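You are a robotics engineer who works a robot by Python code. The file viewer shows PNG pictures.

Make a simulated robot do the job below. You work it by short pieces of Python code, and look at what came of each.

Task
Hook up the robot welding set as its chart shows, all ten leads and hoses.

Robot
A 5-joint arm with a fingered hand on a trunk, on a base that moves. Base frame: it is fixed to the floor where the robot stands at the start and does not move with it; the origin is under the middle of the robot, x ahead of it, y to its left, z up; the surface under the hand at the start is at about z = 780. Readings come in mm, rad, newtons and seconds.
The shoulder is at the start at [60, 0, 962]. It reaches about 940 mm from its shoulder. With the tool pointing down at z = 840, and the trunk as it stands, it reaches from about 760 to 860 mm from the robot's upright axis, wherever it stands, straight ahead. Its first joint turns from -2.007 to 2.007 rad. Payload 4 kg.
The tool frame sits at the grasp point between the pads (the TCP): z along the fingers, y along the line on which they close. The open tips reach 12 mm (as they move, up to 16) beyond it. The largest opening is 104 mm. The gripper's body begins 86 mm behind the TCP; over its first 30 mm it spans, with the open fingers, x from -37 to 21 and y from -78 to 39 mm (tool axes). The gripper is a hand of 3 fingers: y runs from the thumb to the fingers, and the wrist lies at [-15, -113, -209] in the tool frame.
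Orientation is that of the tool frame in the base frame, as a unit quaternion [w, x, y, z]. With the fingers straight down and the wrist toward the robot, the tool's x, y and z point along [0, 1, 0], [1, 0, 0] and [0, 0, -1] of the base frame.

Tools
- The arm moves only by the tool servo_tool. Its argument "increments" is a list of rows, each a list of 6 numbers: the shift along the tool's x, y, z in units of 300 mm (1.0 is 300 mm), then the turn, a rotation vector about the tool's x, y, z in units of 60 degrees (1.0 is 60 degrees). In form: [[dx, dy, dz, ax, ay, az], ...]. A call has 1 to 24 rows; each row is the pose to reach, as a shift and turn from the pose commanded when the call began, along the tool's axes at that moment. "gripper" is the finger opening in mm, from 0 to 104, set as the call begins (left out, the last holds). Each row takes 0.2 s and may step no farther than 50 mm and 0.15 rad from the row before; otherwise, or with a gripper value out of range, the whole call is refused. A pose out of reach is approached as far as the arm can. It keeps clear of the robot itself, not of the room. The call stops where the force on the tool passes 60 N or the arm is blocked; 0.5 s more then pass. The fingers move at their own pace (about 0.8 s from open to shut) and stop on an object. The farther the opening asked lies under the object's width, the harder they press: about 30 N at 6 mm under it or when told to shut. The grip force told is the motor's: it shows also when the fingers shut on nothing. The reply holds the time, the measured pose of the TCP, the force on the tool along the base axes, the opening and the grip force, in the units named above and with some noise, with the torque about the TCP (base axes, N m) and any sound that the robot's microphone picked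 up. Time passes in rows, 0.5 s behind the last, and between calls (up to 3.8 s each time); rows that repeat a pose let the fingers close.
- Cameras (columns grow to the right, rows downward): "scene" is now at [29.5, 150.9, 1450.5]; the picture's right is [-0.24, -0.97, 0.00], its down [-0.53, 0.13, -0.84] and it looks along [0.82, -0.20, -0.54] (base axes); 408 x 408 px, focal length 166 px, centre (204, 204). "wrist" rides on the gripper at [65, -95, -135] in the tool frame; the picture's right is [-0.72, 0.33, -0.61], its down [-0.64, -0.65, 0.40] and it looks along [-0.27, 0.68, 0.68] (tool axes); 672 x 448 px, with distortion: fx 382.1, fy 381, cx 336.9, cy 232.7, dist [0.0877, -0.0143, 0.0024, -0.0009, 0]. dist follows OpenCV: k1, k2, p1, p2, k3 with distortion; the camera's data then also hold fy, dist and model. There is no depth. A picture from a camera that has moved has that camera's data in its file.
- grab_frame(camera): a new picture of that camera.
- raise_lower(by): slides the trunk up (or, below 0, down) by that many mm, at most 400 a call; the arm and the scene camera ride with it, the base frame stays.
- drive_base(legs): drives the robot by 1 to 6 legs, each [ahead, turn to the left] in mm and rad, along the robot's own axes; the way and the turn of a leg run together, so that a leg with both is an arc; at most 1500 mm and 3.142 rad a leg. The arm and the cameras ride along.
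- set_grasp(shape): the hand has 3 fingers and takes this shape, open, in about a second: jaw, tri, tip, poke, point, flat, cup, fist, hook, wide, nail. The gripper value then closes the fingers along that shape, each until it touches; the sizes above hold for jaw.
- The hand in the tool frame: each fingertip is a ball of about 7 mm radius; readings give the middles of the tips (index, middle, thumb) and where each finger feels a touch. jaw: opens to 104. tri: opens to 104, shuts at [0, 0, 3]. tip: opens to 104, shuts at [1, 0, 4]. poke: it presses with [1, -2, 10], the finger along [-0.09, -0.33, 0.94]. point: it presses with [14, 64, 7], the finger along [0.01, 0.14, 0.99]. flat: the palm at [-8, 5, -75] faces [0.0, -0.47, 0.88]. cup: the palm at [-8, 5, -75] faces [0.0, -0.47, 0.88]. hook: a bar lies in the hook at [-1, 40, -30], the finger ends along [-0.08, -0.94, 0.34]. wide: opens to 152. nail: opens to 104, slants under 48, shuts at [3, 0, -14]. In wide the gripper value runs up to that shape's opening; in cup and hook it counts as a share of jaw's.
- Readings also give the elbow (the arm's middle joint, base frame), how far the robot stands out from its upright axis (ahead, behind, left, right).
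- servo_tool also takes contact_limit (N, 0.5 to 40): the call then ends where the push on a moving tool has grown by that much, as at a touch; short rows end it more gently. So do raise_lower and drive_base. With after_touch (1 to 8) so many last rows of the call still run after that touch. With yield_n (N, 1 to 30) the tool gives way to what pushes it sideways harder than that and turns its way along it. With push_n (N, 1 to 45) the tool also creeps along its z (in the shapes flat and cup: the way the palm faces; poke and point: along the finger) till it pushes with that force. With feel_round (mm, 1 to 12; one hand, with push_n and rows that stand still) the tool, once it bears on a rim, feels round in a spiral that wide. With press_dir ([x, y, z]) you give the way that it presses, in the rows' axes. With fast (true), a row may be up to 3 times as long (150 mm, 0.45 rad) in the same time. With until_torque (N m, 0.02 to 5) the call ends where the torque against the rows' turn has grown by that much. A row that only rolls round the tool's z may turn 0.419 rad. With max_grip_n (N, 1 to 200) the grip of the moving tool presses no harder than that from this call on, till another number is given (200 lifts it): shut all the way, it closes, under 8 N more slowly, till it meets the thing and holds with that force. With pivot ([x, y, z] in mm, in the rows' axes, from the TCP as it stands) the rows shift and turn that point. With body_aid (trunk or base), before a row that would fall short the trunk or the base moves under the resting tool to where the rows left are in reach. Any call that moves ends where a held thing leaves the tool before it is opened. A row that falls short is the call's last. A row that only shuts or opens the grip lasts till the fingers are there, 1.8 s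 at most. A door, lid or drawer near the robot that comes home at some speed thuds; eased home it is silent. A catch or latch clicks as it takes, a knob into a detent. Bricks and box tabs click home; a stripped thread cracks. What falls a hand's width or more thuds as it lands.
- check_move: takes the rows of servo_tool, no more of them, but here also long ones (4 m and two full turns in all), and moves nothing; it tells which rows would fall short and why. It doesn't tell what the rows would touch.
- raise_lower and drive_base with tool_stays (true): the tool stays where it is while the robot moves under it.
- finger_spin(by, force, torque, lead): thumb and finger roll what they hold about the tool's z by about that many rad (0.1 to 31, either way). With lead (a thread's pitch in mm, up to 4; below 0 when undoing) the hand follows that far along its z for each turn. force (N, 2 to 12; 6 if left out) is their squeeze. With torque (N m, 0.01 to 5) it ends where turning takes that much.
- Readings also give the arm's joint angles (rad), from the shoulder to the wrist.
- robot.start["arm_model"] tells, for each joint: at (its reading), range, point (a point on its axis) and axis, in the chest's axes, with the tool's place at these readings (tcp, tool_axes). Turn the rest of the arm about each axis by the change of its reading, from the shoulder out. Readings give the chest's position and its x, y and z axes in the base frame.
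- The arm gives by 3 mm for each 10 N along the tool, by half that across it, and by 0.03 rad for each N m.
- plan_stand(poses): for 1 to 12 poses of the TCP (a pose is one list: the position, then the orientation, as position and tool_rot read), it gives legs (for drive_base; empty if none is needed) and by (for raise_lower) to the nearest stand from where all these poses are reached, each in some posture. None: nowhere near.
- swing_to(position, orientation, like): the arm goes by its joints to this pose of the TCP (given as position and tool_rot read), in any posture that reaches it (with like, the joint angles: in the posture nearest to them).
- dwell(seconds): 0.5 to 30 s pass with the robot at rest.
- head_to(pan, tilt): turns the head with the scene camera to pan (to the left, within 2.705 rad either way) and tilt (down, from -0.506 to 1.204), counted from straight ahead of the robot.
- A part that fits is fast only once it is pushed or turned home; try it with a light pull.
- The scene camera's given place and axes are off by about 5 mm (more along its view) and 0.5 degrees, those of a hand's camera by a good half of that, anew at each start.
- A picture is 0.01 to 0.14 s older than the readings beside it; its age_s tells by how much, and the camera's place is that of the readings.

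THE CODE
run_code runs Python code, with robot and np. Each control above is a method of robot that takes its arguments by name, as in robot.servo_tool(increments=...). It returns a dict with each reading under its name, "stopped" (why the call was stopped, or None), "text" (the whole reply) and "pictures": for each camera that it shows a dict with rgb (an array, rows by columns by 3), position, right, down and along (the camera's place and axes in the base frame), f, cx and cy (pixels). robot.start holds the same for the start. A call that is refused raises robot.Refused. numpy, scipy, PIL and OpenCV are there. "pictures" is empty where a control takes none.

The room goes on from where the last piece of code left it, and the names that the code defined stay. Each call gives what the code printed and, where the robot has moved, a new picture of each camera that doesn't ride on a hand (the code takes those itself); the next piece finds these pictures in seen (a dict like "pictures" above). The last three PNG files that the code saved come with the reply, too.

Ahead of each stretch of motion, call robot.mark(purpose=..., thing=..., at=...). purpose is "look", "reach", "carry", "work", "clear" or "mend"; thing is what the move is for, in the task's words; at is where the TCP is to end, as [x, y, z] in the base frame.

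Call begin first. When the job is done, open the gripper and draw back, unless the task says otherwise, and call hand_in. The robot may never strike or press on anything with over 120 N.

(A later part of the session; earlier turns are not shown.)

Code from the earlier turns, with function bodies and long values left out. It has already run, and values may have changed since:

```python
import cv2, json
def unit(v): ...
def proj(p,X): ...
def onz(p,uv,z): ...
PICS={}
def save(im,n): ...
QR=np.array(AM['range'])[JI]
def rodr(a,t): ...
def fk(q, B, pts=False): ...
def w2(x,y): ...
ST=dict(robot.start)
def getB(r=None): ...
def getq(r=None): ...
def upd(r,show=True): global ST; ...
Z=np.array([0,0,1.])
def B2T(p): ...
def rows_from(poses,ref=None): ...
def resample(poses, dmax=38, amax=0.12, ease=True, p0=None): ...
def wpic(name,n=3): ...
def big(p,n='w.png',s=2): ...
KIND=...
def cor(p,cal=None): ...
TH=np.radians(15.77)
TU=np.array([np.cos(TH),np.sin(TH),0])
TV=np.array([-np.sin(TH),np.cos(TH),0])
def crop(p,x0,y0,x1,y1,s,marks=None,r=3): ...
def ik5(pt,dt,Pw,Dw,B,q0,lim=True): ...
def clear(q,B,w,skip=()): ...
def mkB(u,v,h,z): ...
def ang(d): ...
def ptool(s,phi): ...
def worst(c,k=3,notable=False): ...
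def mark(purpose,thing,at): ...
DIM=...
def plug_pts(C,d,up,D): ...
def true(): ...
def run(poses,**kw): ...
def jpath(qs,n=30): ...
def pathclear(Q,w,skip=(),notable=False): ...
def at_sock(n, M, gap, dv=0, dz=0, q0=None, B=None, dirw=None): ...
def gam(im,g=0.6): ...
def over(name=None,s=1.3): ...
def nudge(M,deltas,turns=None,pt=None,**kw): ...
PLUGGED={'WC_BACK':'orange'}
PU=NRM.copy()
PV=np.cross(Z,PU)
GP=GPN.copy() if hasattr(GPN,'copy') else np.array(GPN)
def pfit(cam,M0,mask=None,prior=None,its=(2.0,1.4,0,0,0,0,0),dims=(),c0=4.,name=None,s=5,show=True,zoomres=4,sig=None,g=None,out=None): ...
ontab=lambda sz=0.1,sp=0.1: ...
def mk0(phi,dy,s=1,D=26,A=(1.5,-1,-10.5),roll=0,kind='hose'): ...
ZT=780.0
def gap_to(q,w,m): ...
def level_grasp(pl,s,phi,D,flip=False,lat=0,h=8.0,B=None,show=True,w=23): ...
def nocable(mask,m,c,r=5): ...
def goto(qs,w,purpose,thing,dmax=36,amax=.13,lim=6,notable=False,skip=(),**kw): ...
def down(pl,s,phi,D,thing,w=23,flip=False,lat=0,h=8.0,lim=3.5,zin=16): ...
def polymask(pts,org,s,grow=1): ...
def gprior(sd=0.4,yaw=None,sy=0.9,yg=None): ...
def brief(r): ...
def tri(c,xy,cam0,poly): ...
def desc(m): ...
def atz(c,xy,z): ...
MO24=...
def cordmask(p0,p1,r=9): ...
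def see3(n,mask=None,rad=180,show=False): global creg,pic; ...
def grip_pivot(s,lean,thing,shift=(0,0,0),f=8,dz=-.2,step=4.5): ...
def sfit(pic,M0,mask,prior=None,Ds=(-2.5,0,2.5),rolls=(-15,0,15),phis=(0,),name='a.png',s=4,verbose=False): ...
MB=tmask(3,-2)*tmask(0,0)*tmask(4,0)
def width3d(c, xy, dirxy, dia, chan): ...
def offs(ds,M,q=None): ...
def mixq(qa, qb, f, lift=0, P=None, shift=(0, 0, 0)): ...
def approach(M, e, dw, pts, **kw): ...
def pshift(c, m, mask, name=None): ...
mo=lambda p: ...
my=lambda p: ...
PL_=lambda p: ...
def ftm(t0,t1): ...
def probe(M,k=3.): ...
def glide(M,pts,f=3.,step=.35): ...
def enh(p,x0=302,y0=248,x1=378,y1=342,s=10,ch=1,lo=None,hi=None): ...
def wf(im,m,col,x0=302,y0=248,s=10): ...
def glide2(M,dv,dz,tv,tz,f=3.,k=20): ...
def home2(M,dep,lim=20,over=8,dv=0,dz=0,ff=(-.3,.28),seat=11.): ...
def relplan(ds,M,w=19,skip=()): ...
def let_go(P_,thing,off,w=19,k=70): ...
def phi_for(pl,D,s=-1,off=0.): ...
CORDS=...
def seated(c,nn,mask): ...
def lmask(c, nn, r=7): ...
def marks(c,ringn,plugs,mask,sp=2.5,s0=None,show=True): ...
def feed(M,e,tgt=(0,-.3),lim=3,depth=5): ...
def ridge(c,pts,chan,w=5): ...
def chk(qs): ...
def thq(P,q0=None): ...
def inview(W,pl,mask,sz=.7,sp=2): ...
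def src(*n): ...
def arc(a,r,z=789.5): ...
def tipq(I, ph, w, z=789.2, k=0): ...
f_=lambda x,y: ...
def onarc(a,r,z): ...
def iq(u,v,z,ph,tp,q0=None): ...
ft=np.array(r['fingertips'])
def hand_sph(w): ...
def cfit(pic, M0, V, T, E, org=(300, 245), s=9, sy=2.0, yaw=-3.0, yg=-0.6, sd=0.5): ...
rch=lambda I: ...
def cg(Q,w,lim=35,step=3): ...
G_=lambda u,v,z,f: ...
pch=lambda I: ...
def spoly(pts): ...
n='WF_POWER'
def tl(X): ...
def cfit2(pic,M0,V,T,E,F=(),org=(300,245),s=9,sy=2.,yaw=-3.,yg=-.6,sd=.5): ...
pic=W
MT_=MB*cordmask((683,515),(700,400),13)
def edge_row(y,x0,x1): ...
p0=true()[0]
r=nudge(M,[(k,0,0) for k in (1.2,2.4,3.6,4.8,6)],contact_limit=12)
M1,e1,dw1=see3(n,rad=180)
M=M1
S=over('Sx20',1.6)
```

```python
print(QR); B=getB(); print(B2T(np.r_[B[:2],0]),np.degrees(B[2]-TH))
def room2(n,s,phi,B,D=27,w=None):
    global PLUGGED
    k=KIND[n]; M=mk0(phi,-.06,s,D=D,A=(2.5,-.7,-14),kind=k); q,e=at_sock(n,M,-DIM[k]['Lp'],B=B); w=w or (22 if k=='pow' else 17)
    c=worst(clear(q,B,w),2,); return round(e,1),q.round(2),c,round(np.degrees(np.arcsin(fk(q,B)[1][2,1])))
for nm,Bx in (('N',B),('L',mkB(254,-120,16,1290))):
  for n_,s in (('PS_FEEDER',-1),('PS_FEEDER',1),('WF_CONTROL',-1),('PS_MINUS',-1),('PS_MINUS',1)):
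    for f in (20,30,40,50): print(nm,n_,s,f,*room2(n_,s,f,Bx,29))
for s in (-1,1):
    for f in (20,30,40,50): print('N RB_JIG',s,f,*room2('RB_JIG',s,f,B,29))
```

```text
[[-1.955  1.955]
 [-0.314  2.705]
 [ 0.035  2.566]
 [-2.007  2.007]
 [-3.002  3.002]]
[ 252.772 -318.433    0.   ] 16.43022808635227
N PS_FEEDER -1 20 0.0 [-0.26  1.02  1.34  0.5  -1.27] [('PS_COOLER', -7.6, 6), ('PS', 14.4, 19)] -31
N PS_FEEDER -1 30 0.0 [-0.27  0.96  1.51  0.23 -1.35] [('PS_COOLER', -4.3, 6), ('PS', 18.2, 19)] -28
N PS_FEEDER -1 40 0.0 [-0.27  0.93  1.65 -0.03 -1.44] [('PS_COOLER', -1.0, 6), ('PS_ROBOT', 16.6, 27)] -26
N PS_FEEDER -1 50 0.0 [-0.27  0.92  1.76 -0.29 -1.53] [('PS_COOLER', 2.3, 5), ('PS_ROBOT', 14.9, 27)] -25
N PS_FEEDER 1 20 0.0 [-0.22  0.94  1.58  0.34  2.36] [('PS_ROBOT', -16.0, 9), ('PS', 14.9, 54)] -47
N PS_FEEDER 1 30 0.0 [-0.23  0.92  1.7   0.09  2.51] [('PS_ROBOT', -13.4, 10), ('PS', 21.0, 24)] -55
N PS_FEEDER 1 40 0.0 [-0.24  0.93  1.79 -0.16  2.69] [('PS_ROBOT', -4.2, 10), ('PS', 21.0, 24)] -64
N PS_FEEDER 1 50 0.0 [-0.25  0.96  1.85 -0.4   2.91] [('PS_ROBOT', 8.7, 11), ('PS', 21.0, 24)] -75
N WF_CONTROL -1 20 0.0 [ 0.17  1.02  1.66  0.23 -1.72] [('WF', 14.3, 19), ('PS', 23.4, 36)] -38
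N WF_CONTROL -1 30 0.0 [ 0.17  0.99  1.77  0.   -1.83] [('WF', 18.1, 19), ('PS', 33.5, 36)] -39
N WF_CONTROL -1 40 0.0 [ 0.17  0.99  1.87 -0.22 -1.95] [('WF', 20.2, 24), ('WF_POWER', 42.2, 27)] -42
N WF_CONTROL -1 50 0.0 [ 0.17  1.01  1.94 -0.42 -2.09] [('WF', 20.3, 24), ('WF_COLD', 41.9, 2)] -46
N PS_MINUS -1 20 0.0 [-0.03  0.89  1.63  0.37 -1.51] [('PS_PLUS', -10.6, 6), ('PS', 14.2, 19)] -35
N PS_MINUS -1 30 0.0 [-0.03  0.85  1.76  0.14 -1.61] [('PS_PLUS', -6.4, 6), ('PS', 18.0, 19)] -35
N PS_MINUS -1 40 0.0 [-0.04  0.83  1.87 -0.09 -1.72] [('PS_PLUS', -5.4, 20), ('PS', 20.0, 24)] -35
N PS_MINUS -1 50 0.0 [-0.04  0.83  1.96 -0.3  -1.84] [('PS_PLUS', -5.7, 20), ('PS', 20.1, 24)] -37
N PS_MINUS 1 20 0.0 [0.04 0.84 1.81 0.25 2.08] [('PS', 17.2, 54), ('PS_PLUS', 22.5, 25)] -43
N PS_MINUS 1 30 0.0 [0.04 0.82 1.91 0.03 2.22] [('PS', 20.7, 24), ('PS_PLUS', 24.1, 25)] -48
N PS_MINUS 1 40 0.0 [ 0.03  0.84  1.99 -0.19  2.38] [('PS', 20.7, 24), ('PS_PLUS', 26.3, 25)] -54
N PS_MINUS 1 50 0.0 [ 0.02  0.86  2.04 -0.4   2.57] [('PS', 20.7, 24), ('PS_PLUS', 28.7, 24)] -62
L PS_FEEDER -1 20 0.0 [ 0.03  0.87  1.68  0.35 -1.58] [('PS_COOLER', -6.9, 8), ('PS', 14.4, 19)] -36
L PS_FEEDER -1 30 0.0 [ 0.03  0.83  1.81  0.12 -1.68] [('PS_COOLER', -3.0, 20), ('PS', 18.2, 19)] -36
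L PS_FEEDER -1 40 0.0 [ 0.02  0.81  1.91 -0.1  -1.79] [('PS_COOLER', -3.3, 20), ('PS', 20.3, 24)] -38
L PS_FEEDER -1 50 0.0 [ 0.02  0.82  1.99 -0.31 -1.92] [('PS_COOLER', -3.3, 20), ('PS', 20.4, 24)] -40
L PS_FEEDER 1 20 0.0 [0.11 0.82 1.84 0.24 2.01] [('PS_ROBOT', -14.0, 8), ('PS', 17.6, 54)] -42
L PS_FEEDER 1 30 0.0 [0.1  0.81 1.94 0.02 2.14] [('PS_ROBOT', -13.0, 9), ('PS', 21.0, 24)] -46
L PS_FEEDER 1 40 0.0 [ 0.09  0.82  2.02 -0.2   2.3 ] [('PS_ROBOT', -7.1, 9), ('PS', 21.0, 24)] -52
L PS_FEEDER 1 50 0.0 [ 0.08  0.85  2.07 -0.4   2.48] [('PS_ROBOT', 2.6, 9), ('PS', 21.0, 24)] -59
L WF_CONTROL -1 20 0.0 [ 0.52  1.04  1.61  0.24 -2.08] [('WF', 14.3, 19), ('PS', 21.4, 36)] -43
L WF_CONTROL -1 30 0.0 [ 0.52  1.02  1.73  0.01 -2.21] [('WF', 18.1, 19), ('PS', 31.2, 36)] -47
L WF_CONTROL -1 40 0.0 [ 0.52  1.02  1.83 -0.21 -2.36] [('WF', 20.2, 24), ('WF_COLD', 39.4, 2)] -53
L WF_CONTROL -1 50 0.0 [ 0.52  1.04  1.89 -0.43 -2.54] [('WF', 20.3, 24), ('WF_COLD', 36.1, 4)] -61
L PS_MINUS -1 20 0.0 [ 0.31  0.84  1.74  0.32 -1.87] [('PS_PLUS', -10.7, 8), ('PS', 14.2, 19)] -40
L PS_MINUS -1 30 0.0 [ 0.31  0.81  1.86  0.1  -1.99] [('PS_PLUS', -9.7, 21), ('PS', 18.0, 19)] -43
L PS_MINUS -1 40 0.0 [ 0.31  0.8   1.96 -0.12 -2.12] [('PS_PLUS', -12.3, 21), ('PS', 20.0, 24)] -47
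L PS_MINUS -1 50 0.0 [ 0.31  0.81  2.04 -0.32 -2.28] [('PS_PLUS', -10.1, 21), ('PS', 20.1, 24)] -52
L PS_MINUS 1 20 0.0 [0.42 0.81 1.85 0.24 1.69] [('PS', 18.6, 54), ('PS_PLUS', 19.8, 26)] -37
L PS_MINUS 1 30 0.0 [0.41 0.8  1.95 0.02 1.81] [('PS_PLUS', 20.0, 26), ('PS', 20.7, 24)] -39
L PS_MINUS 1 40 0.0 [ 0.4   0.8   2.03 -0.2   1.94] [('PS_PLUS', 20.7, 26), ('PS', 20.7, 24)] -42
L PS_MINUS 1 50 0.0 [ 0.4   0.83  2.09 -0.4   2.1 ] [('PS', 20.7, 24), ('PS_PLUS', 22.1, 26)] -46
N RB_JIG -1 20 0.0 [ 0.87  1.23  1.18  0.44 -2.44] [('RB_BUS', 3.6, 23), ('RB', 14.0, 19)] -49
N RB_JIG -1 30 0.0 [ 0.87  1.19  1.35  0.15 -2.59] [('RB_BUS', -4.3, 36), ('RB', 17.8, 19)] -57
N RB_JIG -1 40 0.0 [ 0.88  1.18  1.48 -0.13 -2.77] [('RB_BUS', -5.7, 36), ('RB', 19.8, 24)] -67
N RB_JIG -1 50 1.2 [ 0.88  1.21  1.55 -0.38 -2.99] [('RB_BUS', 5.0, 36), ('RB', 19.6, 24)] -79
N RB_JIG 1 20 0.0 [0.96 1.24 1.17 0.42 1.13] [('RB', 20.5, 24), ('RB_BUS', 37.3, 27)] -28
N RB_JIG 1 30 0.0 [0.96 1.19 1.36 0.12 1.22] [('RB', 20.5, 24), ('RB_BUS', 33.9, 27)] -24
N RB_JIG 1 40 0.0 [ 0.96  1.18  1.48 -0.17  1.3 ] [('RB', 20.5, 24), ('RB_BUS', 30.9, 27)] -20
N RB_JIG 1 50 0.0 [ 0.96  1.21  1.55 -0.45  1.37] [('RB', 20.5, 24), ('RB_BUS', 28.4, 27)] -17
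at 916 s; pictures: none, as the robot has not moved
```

```python
print(ft if 'ft' in globals() else None); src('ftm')
CORDS['red1']=([(835,-99,987),(800,-104,988),(760,-117,976),(690,-150,935),(630,-180,875),(575,-192,815)],4.5)
CORDS['redA']=([(835,-345,917),(795,-338,914),(750,-312,900),(690,-262,870),(630,-215,830),(580,-193,795)],4.5)
CORDS['pur2']=([(835,-617,917),(795,-555,915),(750,-490,905),(700,-420,890),(640,-355,860),(590,-305,840),(620,-272,865),(665,-245,890),(710,-160,925),(750,-112,960),(790,-70,982),(835,-49,987)],3)
CORDS['blue']=([(835,-64,841),(810,-120,836),(775,-200,850),(745,-280,885),(735,-305,900),(715,-360,890),(715,-410,840)],3.5)
CORDS['ohot']=([(835,-310,836),(812,-333,836),(800,-366,850),(770,-395,860)],3.5)
B=getB(); p,R=true(); nn=unit(np.cross(M[1],[0,1,0])); nn*=-np.sign(nn[2]); print('n',B2T(R@nn).round(2))
qs=offs([(-5,8,6),(-9,19,16),(-20,30,48)],M); qh=G_(645,-100,915,13)
qs+=[mixq(qs[-1],qh,.3,P=(775,-262,1012)),mixq(qs[-1],qh,.75,P=(690,-150,1003)),mixq(qs[-1],qh,.95,P=(652,-108,960)),qh]
P_,Q=jpath(qs); print(pathclear(Q[:60],27,('WF_POWER',)),pathclear(Q[60:],40)); print(cg(Q[:90],27,25)); print(cg(Q[90:],60,35)); 
Mw=(p+R@M[0],R@M[1],R@M[2],M[3]); print([gap_to(q,27,Mw) for q in Q[:95:8]]); print(qh.round(2)); chk(qs[-2:])
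```

```text
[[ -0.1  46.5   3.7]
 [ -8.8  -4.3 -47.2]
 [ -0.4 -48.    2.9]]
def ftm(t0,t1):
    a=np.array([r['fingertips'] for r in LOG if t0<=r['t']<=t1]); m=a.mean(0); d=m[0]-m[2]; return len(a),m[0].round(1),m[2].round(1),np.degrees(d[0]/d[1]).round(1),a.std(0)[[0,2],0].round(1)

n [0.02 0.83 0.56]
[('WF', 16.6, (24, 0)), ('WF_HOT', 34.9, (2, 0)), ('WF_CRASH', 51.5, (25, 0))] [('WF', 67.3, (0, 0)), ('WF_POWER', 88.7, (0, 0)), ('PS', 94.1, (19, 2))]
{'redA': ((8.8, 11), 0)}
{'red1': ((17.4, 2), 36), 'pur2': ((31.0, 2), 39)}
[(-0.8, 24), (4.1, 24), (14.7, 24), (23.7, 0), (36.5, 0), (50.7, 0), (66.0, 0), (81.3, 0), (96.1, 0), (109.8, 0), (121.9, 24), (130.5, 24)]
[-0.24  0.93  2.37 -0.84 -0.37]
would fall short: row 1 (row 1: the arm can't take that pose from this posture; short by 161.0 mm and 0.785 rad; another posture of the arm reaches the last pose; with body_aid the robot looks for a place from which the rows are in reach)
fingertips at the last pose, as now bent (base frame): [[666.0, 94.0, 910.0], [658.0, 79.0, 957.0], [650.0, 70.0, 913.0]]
at 916 s; pictures: scene
```

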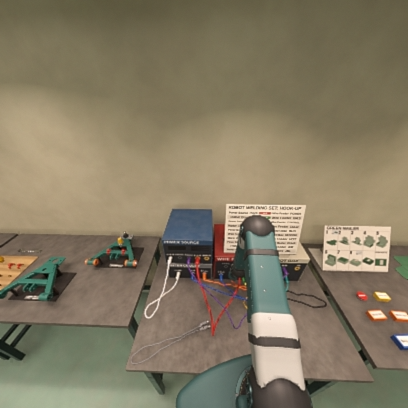

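```python
Pr=resample(P_,42,.14); print(len(Pr)); rr=robot.check_move(increments=rows_from(Pr[:24],true())); print(rr['text'][:300])
if 'would fall short' not in rr['text']:
    Pa=jpath(qs[:3])[0]
    r=let_go(Pa,'red lead plug',-PU*4.5+PV*.6-Z*.6,w=26,k=62)
    r=goto(qs[3:],78,'reach','grey lead plugs, to part them',dmax=38,amax=.13)
    W=wpic('Wg0'); big(W); print(ST['fingertips']); S=over('Sx21',1.6)
```

```text
15
every row is in reach
fingertips at the last pose, as now bent (base frame): [[666.0, 94.0, 909.0], [658.0, 79.0, 955.0], [650.0, 69.0, 912.0]]
t 918.5 stop None T [ 857.1 -315.8  957.1] F [ 0.5 -0.1 -0.1] w 26.3 ff 0.1 q [ 0.25  0.86  2.04 -0.34 -2.32]
path [('WF', 23.1, (24, 0)), ('WF_POWER', 42.5, (0, 0)), ('chart', 52.9, (24, 0))]
t 922.0 stop None T [ 654.6 -104.7  899.6] F [ 0.4 -0.   0.1] w 80.0 ff 0.1 q [-0.23  0.93  2.37 -0.83 -0.37]
[[-0.3, 45.6, 4.3], [-9.4, -4.1, -46.8], [0.9, -47.1, 3.1]]
at 922 s; pictures: scene, w.png, o2.png
```

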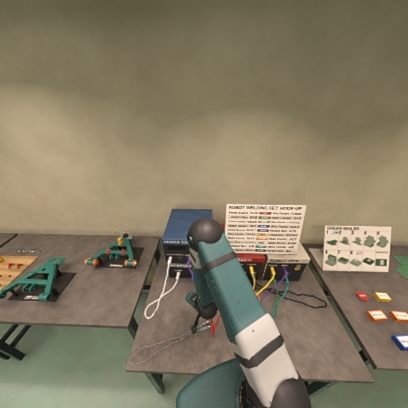

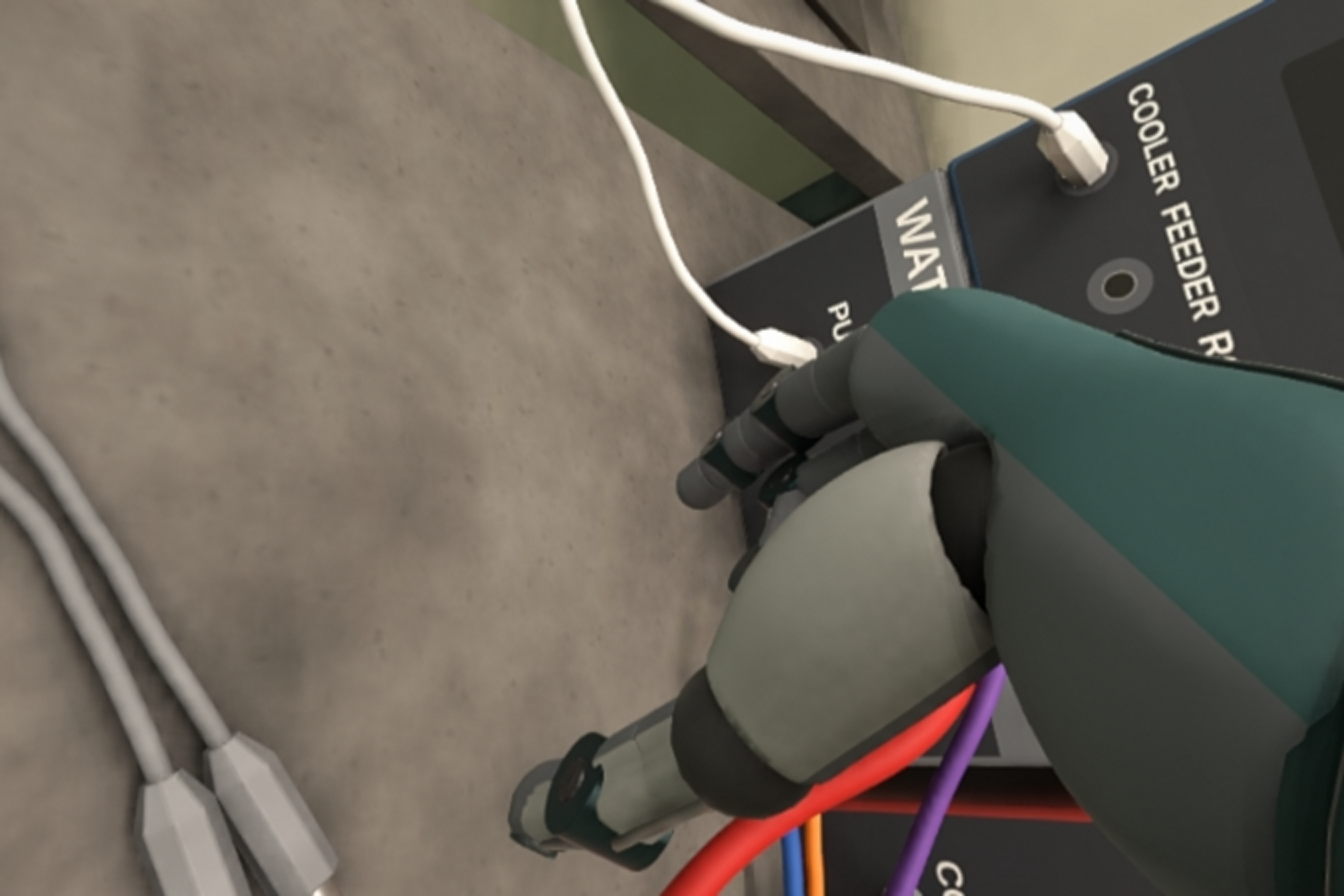

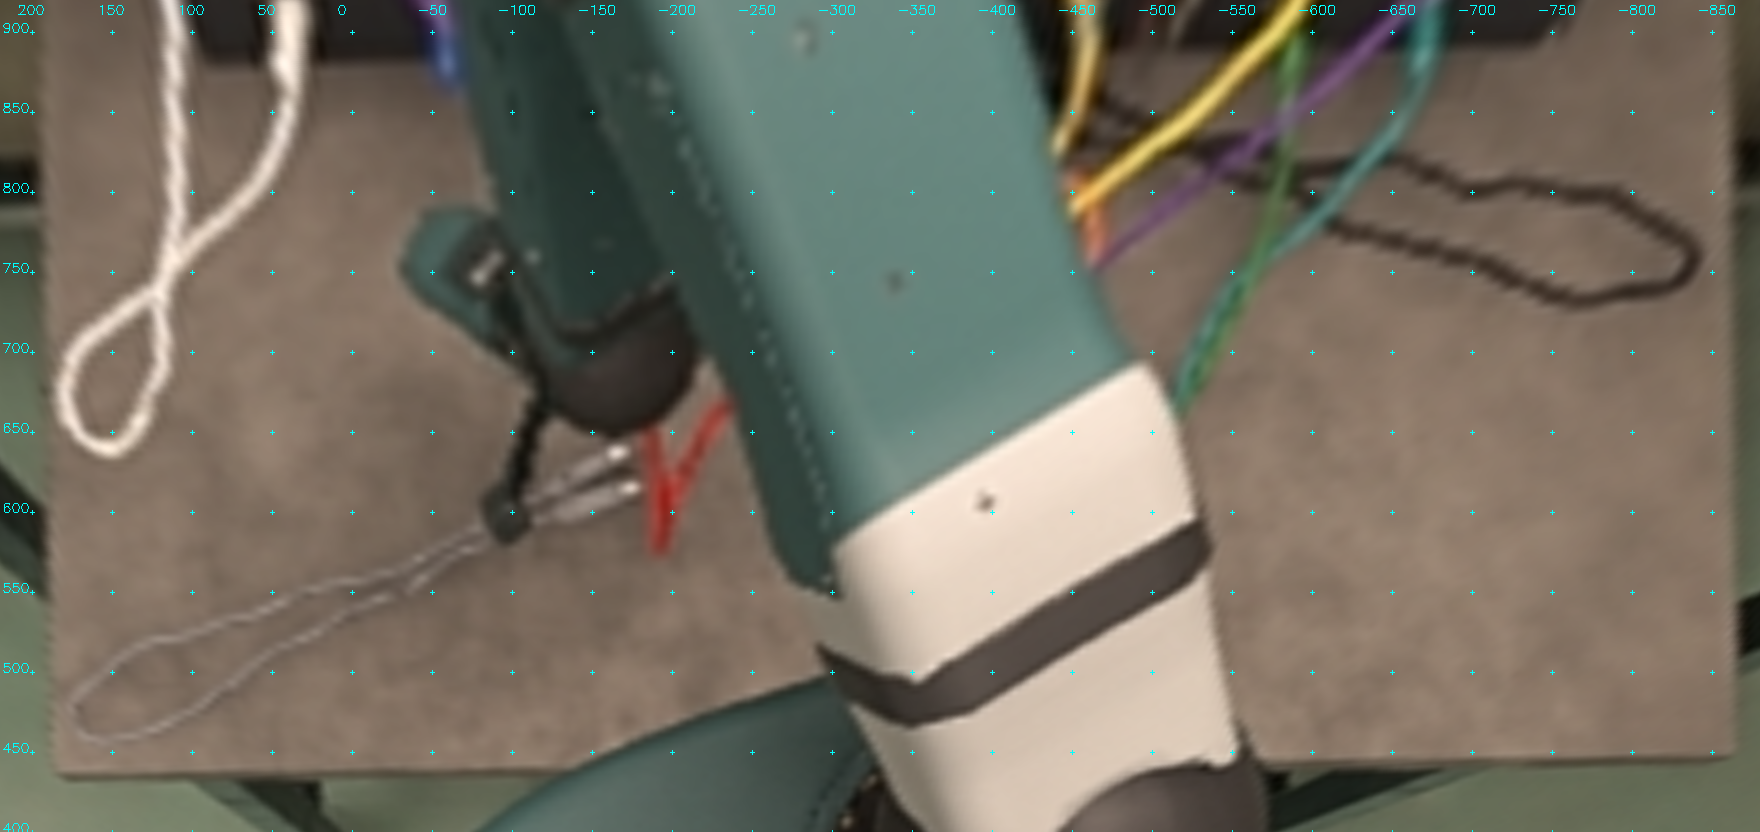

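```python
c=cor(W); p,R=true(); FITKW=dict(g=1.5,c0=5)
def place(c,tail,toward,kind='ctl'):
    D=DIM[kind]; zt=ZT+D['W']/2; a=onz(c,[w2(*tail)],zt)[0]; b=onz(c,[w2(*toward)],zt)[0]; d=unit(b-a); return (a+d*(D['L']+D['Lt']),d,Z,D)
gs=[]; ims=[]
for tail,tw,cab in (((162,778),(207,896),((158,770),(100,640))),((226,742),(312,882),((222,737),(140,610)))):
    best=None
    for ro in (0,11,22,33):
        m0=place(c,tail,tw); m0=(m0[0],m0[1],rodr(m0[1],np.radians(ro))@Z,m0[3]); mk=cordmask(*cab,6); mk[443:]=0
        m,cost=pfit(c,m0,mk,prior=ontab(.5,1.5),its=(2,1.4,1,0,0,0),show=False,**FITKW)
        if best is None or cost<best[0]: best=(cost,m)
    gs.append(best[1]); print(round(best[0],2),desc(best[1]))
im=crop(W,40,340,200,448,7).copy()
for m in gs:
    for uv in proj(c,plug_pts(*m)[0]): cv2.circle(im,(int((uv[0]-40+.5)*7),int((uv[1]-340+.5)*7)),2,(255,0,0),-1)
save(im,'a.png')
for xy,d in [((690,880),(1,-1.2)),((760,830),(1,-.5)),((860,775),(1,-.6)),((945,715),(1,-.9))]: print('red',width3d(c,xy,d,9,rch))
Sr=spoly([(620,-192),(650,-186),(700,-175),(750,-152),(800,-130),(850,-110),(900,-90)])
print([tri(c,xy,PICS['Sx20'],Sr) for xy in [(690,880),(760,830),(860,775),(945,715)]])
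```

```text
0.26 mid [ 601.5 -150.3  788. ] ang -71.2 pitch -0.5 tip [ 612. -180.  788.] tail [ 593. -126.  788.]
0.5 mid [ 619.3 -143.3  787. ] ang -61.7 pitch -0.6 tip [ 634. -171.  787.] tail [ 607. -120.  787.]
red (array([ 683., -174.,  878.]), np.float64(18.6))
red (array([ 735., -176.,  864.]), np.float64(16.0))
red (array([ 778., -168.,  880.]), np.float64(14.5))
red (array([ 889., -165.,  871.]), np.float64(10.9))
[(array([ 668., -167.,  890.]), np.float64(0.3)), (array([ 679., -159.,  904.]), np.float64(0.5)), (array([ 689., -149.,  928.]), np.float64(0.2)), (array([ 705., -139.,  945.]), np.float64(0.4))]
at 922 s; pictures: a.png
```

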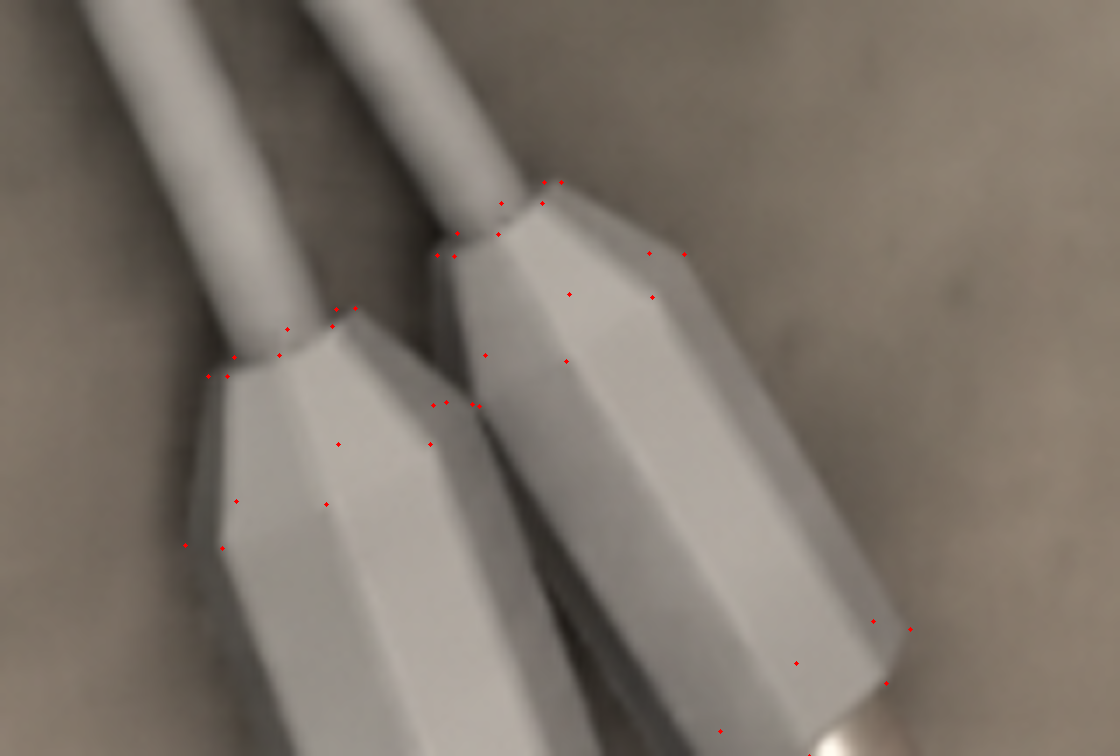

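```python
CORDS['red1']=([(835,-99,987),(800,-104,988),(760,-117,978),(705,-139,945),(689,-149,926),(668,-167,890),(625,-185,850),(575,-192,810)],4.5)
tt=np.array([.9,-47.1,3.1]); G2=B2T((gs[0][0]-gs[0][1]*17+gs[1][0]-gs[1][1]*17)/2); print(G2)
qs=[iq(G2[0]+1,G2[1]+4,860,14,tt),iq(G2[0],G2[1],815,14,tt)]; P_,Q=jpath(qs); print(cg(Q,78,35)); chk(qs)
r=goto(qs,78,'reach','grey lead plugs, to part them',dmax=26)
W=wpic('Wg1'); big(W); c=cor(W); g2=[]
for m in gs:
    mk=np.ones((448,672),np.uint8); mm_,cost=pfit(c,m,nocable(mk,m,c,5),prior=ontab(.5,1.5),its=(2.5,2,1.4,1,0,0,0),show=False,**FITKW); g2.append(mm_); print(round(cost,2),desc(mm_))
p,R=true(); print(B2T(p+R@tt))
```

```text
[ 611.612 -149.502  787.469]
{'red1': ((17.4, 27), 60)}
every row is in reach
fingertips at the last pose, as now bent (base frame): [[672.0, 105.0, 813.0], [645.0, 62.0, 864.0], [629.0, 23.0, 814.0]]
path [('table', 43.2, (0, 60)), ('WC_OUT', 142.8, (2, 60)), ('PS_PLUS', 144.8, (36, 0))]
t 923.4 stop None T [ 640.8 -112.1  815.9] F [ 0.  -0.6 -1. ] w 80.0 ff 0.0 q [-0.23  1.22  2.23 -0.98 -0.38]
0.32 mid [ 601.9 -149.5  787.1] ang -71.2 pitch -0.3 tip [ 612. -179.  787.] tail [ 593. -125.  787.]
0.95 mid [ 618.7 -142.3  786.7] ang -64.1 pitch -0.6 tip [ 632. -170.  786.] tail [ 607. -119.  787.]
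[ 610.478 -146.297  812.189]
at 923 s; pictures: scene, w.png
```

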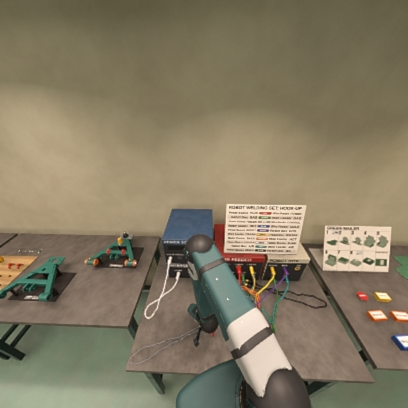

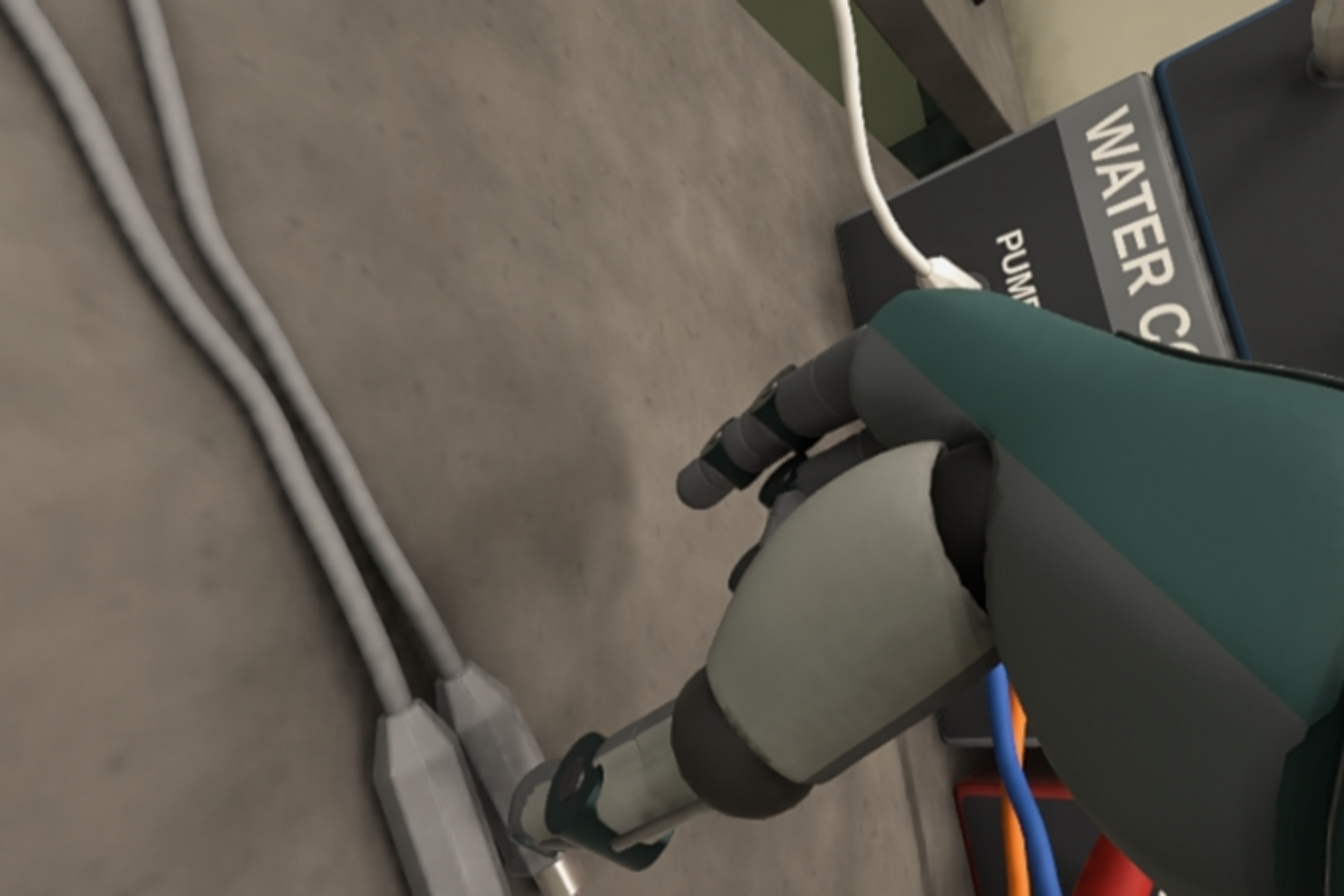

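```python
B=getB(); pm,Rm=fk(getq(),B); p,R=true(); cur=B2T(pm+Rm@tt); err=cur-B2T(p+R@tt); tg=np.array([611.2,-148.6,0])+err*[1,1,0]
out=[fk(iq(tg[0],tg[1],cur[2]-dz,14,tt),B) for dz in (4,8,10.5,12.5,14.5,16.5,18.5,20.5)]
mark('reach','grey lead plugs, to part them',out[-1][0]); r=upd(robot.servo_tool(increments=rows_from(out,(pm,Rm)),contact_limit=2.2),False); brief(r); p,R=true(); print(B2T(p+R@tt))
pm,Rm=fk(getq(),B); cur=B2T(pm+Rm@tt); dd=np.array([np.cos(np.radians(40)),np.sin(np.radians(40))])
out=[fk(iq(*(cur[:2]+dd*s_),cur[2],14,tt),B) for s_ in (1.5,4,8,13,19,26,33,40,46,50,52)]
mark('work','grey lead plug, slide it clear of the other',out[-1][0]); r=upd(robot.servo_tool(increments=rows_from(out,(pm,Rm)),push_n=2.2,press_dir=[float(x) for x in Rm.T@(-Z)]),False); brief(r); p,R=true(); print(B2T(p+R@tt))
W=wpic('Wg2'); big(W)
```

```text
t 924.7 stop stopped in row 4: the force on the tool changed by as much a T [ 642.9 -115.8  806.5] F [0.9 0.5 0.7] w 79.8 ff 0.1 q [-0.23  1.24  2.21 -0.99 -0.39]
    touch: [-, -, [3.1, -53.3, 11.9]]
[ 610.185 -150.313  805.084]
t 927.4 stop None T [682.  -81.3 804.2] F [ 1.  -0.5  1.8] w 77.6 ff 0.0 q [-0.25  1.23  2.07 -0.84 -0.39]
    touch: [-, -, [0.8, -43.4, 8.9]]
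[ 650.615 -114.941  801.256]
at 927 s; pictures: scene, w.png
```

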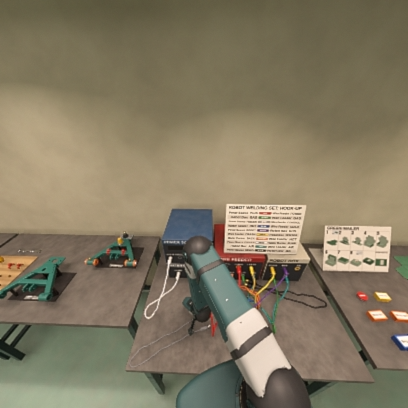

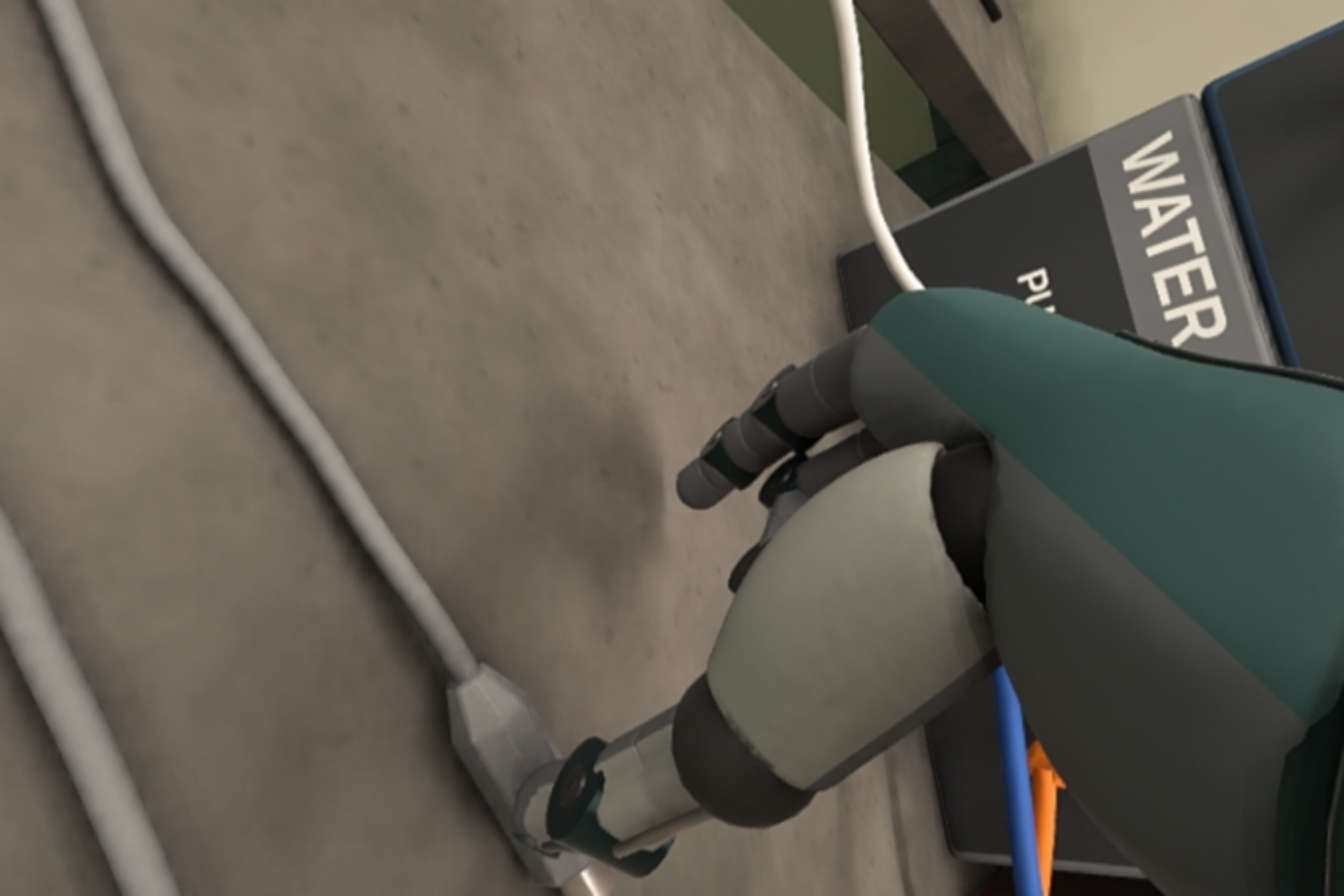

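```python
c=cor(W); mk=polymask([(505,800),(520,765),(560,752),(600,725),(720,670),(720,880),(640,880),(555,868),(515,850)]) if False else np.ones((448,672),np.uint8)
cv2.fillPoly(mk,[(np.array([(505,800),(520,762),(560,750),(600,725),(720,670),(720,885),(640,885),(555,868),(512,850)])/2).astype(np.int32)],0); mk[444:]=0; mk*=cordmask((462,675),(380,540),5)
best=None
for ro in (0,11,22,33):
    m0=place(c,(466,676),(575,876)); m0=(m0[0],m0[1],rodr(m0[1],np.radians(ro))@Z,m0[3]); m,cost=pfit(c,m0,mk,prior=ontab(.5,1.5),its=(2,1.4,1,0,0,0),show=False,**FITKW)
    if best is None or cost<best[0]: best=(cost,m)
pl,cost=pfit(c,best[1],mk,prior=ontab(.5,1.5),its=(0,0),show=False,name='a.png',s=4,**FITKW); print(round(cost,2),desc(pl),'roll',np.degrees(np.arccos(pl[2][2])).round())
print([atz(c,xy,783) for xy in [(400,570),(320,440),(220,300),(130,190),(50,10)]],[atz(c,xy,783) for xy in [(10,540),(150,880)]])
ph=phi_for(pl,28); qg=level_grasp(pl,-1,ph,28,w=23); P0=B2T(fk(qg,B)[0]+fk(qg,B)[1]@GP)
for f in (40,48,52):
    q=G_(P0[0]+15,P0[1]+5,P0[2],f); pp,RR=fk(q,B); print(f,q.round(2),worst(clear(q,B,13),2),cg(q[None],13,30),'cam',B2T(pp+RR@np.array([69.5,-106,-146])).round(0),'wrist',B2T(pp+RR@np.array([-15,-113,-209])).round(0),round(ang(RR@ptool(-1,f)[0])))
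    rr=robot.check_move(increments=rows_from(resample(jpath([qg,q])[0],40,.14),true())); print(rr['text'][:200])
```

```text
0.26 mid [ 654.9 -111.4  787.7] ang -57.4 pitch 0.3 tip [ 672. -138.  788.] tail [641. -90. 788.] roll 46.0
[(np.float64(629.0), np.float64(-67.0), np.float64(783.0)), (np.float64(613.0), np.float64(-41.0), np.float64(783.0)), (np.float64(596.0), np.float64(-17.0), np.float64(783.0)), (np.float64(582.0), np.float64(-1.0), np.float64(783.0)), (np.float64(571.0), np.float64(27.0), np.float64(783.0))] [(np.float64(570.0), np.float64(-62.0), np.float64(783.0)), (np.float64(590.0), np.float64(-111.0), np.float64(783.0))]
phi 3.484400186139147 e 0.0 off 0.0 q [-0.2   1.33  2.08 -0.92 -0.1 ] own (2.1, 24) [('WC_BACK', 140.6, 36), ('WC_OUT', 143.1, 36)]
40 [-0.26  1.45  2.06 -1.28 -0.95] [('table', -0.1, 0), ('WC_OUT', 152.8, 19)] {} cam [ 503. -157.  846.] wrist [ 524. -171.  948.] -18
every row is in reach
fingertips at the last pose, as now bent (base frame): [[684.0, 129.0, 775.0], [655.0, 80.0, 820.0], [679.0, 36.0, 776.0]]
48 [-0.27  1.52  2.04 -1.42 -1.07] [('table', -0.1, 0), ('WC_OUT', 157.9, 19)] {} cam [ 502. -169.  826.] wrist [ 510. -178.  931.] -14
every row is in reach
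fingertips at the last pose, as now bent (base frame): [[681.0, 130.0, 777.0], [651.0, 79.0, 818.0], [684.0, 37.0, 778.0]]
52 [-0.27  1.55  2.02 -1.49 -1.13] [('table', -0.0, 0), ('WC_OUT', 160.3, 19)] {} cam [ 502. -173.  816.] wrist [ 503. -181.  922.] -12
every row is in reach
fingertips at the last pose, as now bent (base frame): [[680.0, 130.0, 778.0], [649.0, 78.0, 817.0], [686.0, 37.0, 779.0]]
at 927 s; pictures: scene, a.png
```

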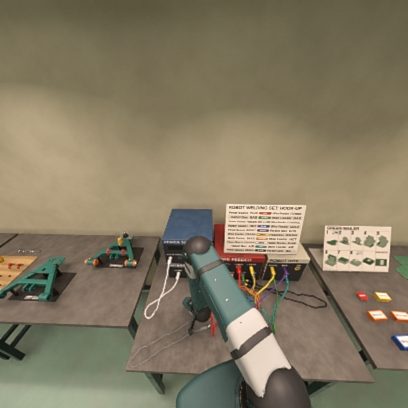

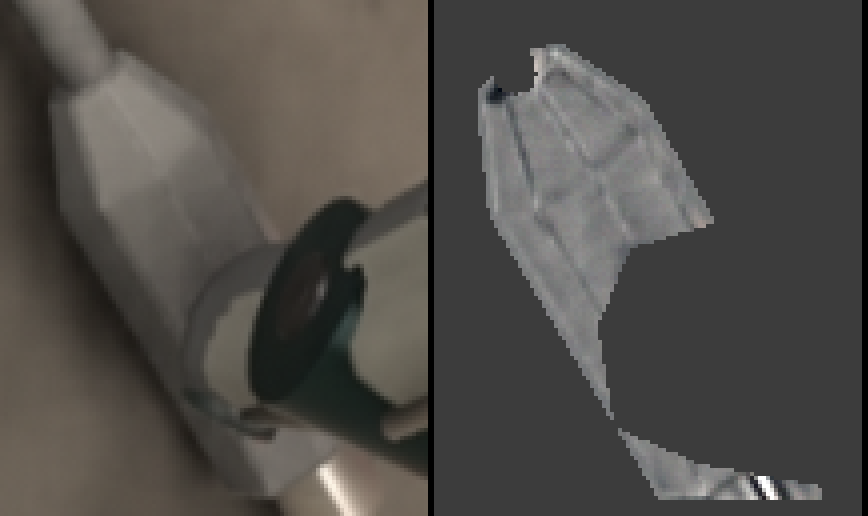

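```python
qg=level_grasp(pl,-1,ph,28,w=23); q0=getq(); qs=[mixq(q0,qg,.05,P=B2T(fk(q0,B)[0]+fk(q0,B)[1]@GP)+[-3,-2,8]),mixq(q0,qg,.6,P=(P0[0]+9,P0[1]+7,828))]
mark('reach','grey lead plug',fk(qg,B)[0]); r=run(resample(jpath(qs)[0],12,.08))
qg=down(pl,-1,ph,28,'grey lead plug',w=23,zin=20)
W=wpic('Wg3'); big(W); pl4=inview(W,pl,MO24)
```

```text
phi 3.484400186139147 e 0.0 off 0.0 q [-0.2   1.33  2.08 -0.92 -0.1 ] own (2.1, 24) [('WC_BACK', 140.6, 36), ('WC_OUT', 143.1, 36)]
t 928.9 stop None T [ 663.1 -100.6  814.3] F [ 0.8 -0.6  0.3] w 81.7 ff 0.1 q [-0.22  1.21  2.15 -0.88 -0.22]
phi 3.484400186139147 e 0.0 off -0.0 q [-0.2   1.33  2.08 -0.92 -0.1 ] own (2.1, 24) [('WC_BACK', 140.6, 36), ('WC_OUT', 143.1, 36)]
path [('table', 13.6, (0, 60)), ('WC_OUT', 137.0, (19, 0)), ('WC_BACK', 142.9, (21, 26))]
own (1.1, 14)
t 931.9 stop None T [ 653.1 -108.7  772.7] F [-0.6  1.3  3.6] w 23.7 ff 0.0 q [-0.2   1.33  2.08 -0.93 -0.1 ]
    touch: [[6.1, 13.9, -7.4], -, -]
left [0.3 1.  0.4]
0.3 mid [ 656.2 -111.5  787.8] ang -57.4 pitch 0.3 tip [ 673. -138.  788.] tail [642. -90. 788.] D 28.1 axis [  2.2   1.2 -14.2] yaw 0.2
at 932 s; pictures: scene, w.png, a.png
```

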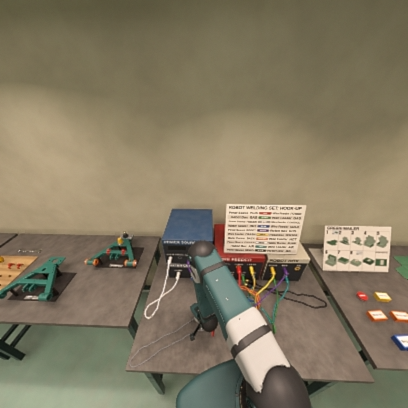

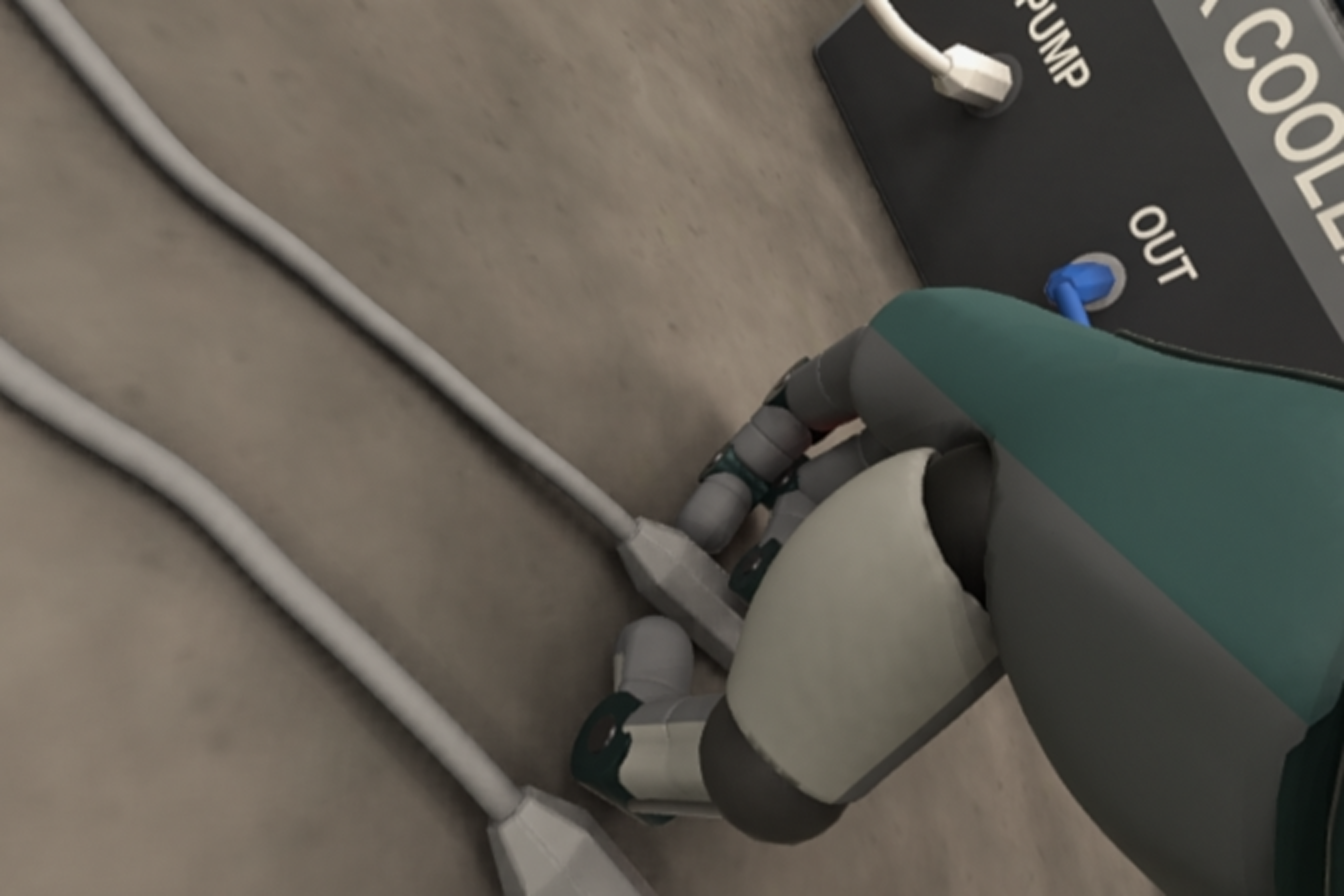

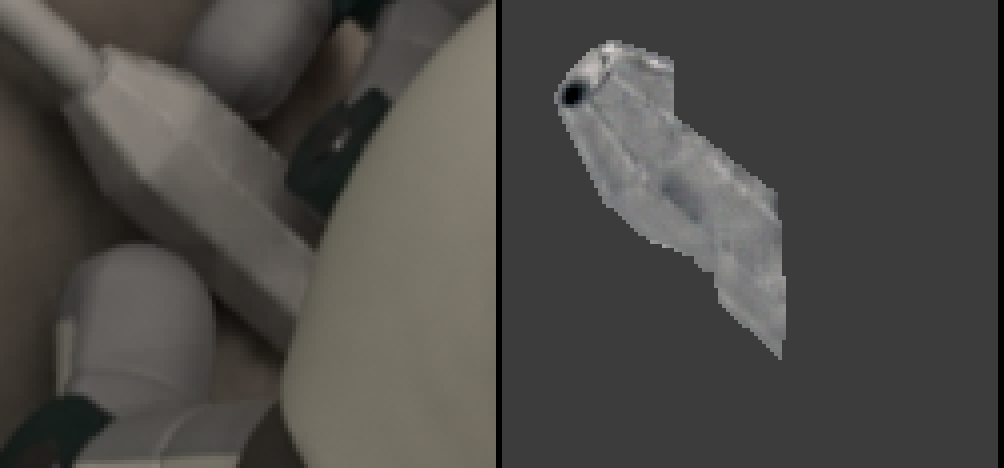

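```python
grip_pivot(-1,50,'grey lead plug',shift=TU*45+TV*38,f=5,dz=.7,step=5)
W=wpic('Wg4',5); big(W); print(ST['fingertips'],ST['touch'])
MT_=MB*cordmask((650,520),(640,420),6); M=sfit(W,mk0(40,-.05,-1,30,A=(2.5,-.7,-14.5),kind='ctl'),MT_,prior=gprior(sd=.2,sy=2,yg=-.6,yaw=-3.5),phis=(-6,0,6))
```

```text
t 933.2 stop None T [ 653.4 -108.4  772.5] F [1.1 0.9 4.2] w 12.8 ff 5.1 q [-0.2   1.33  2.08 -0.93 -0.1 ]
    touch: [[4.6, 10.8, -11.1], -, [3.3, -7.8, -15.2]]
Traceback (most recent call last):
  File "code577", line 1, in <module>
    grip_pivot(-1,50,'grey lead plug',shift=TU*45+TV*38,f=5,dz=.7,step=5)
    ~~~~~~~~~~^^^^^^^^^^^^^^^^^^^^^^^^^^^^^^^^^^^^^^^^^^^^^^^^^^^^^^^^^^^
  File "code273", line 6, in grip_pivot
    mark('work',thing+', swivel it in the pinch',out[-1][0]); r=upd(robot.servo_tool(increments=rows_from(out,(p0,R0))),False); brief(r)
                                                                    ~~~~~~~~~~~~~~~~^^^^^^^^^^^^^^^^^^^^^^^^^^^^^^^^^^^
Refused: row 4 steps farther than a row can; nothing moved
at 933 s; pictures: scene
```

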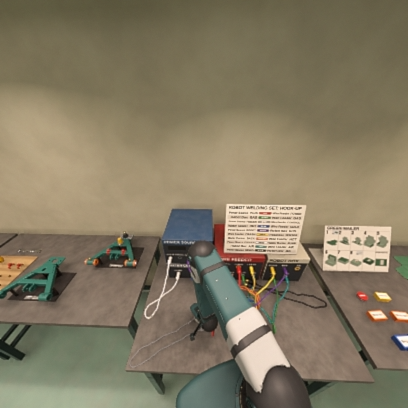

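```python
def swivel(s,lean,thing,shift=(0,0,0),dz=0.,step=3.5,firm=True):
    B=getB(); q=getq(); p0,R0=fk(q,B); G=p0+R0@GP; zt=R0.T@Z; phi0=np.degrees(np.arctan2(s*zt[0],-zt[2])); n=int(max(3,abs(lean-phi0)/step+1.5)); out=[]
    for x in (1-np.cos(np.linspace(0,np.pi,n+1)[1:]))/2*.5+np.linspace(0,.5,n+1)[1:]:
        q,e=ik5(GP,ptool(s,phi0+(lean-phi0)*x)[1],G+np.array(shift)*x+Z*dz*min(1,3*x),Z,B,q); out.append(fk(q,B))
    mark('work',thing+', swivel it in the pinch',out[-1][0]); r=upd(robot.servo_tool(increments=rows_from(out,(p0,R0))),False); brief(r)
    if firm: r=upd(robot.servo_tool(increments=[[0]*6]*3,max_grip_n=200),False); brief(r)
swivel(-1,50,'grey lead plug',shift=TU*45+TV*38,dz=1.0,firm=False)
W=wpic('Wg4',5); big(W); print(ST['fingertips'],ST['touch'])
MT_=MB*cordmask((650,520),(640,420),6); M=sfit(W,mk0(40,-.05,-1,30,A=(2.5,-.7,-14.5),kind='ctl'),MT_,prior=gprior(sd=.2,sy=2,yg=-.6,yaw=-3.5),phis=(-6,0,6))
```

```text
t 936.5 stop None T [706.6 -71.5 780. ] F [-1.7  0.7  3. ] w 10.7 ff 4.5 q [-0.3   1.5   1.95 -1.32 -1.1 ]
    touch: [[2.3, 6.1, -11.0], -, [1.8, -9.8, -11.5]]
[[3.5, 10.2, -14.5], [-8.9, -2.8, -57.2], [2.5, -13.3, -16.6]] [[2.3, 6.1, -11.0], None, [1.8, -9.8, -11.5]]
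    [(np.float64(0.43), [-32.5, -3.9, 7.2]), (np.float64(0.43), [-32.6, -4.0, 7.1]), (np.float64(0.44), [-32.4, -3.8, 7.2]), (np.float64(0.44), [-32.3, -3.9, 7.2])]
   cost 0.43   A [  2.1  -0.6 -15.4] D 30.1 phi 33.0 yaw -4.9 tip [-32.5  -3.9   7.2]
at 937 s; pictures: scene, w.png, a.png
```

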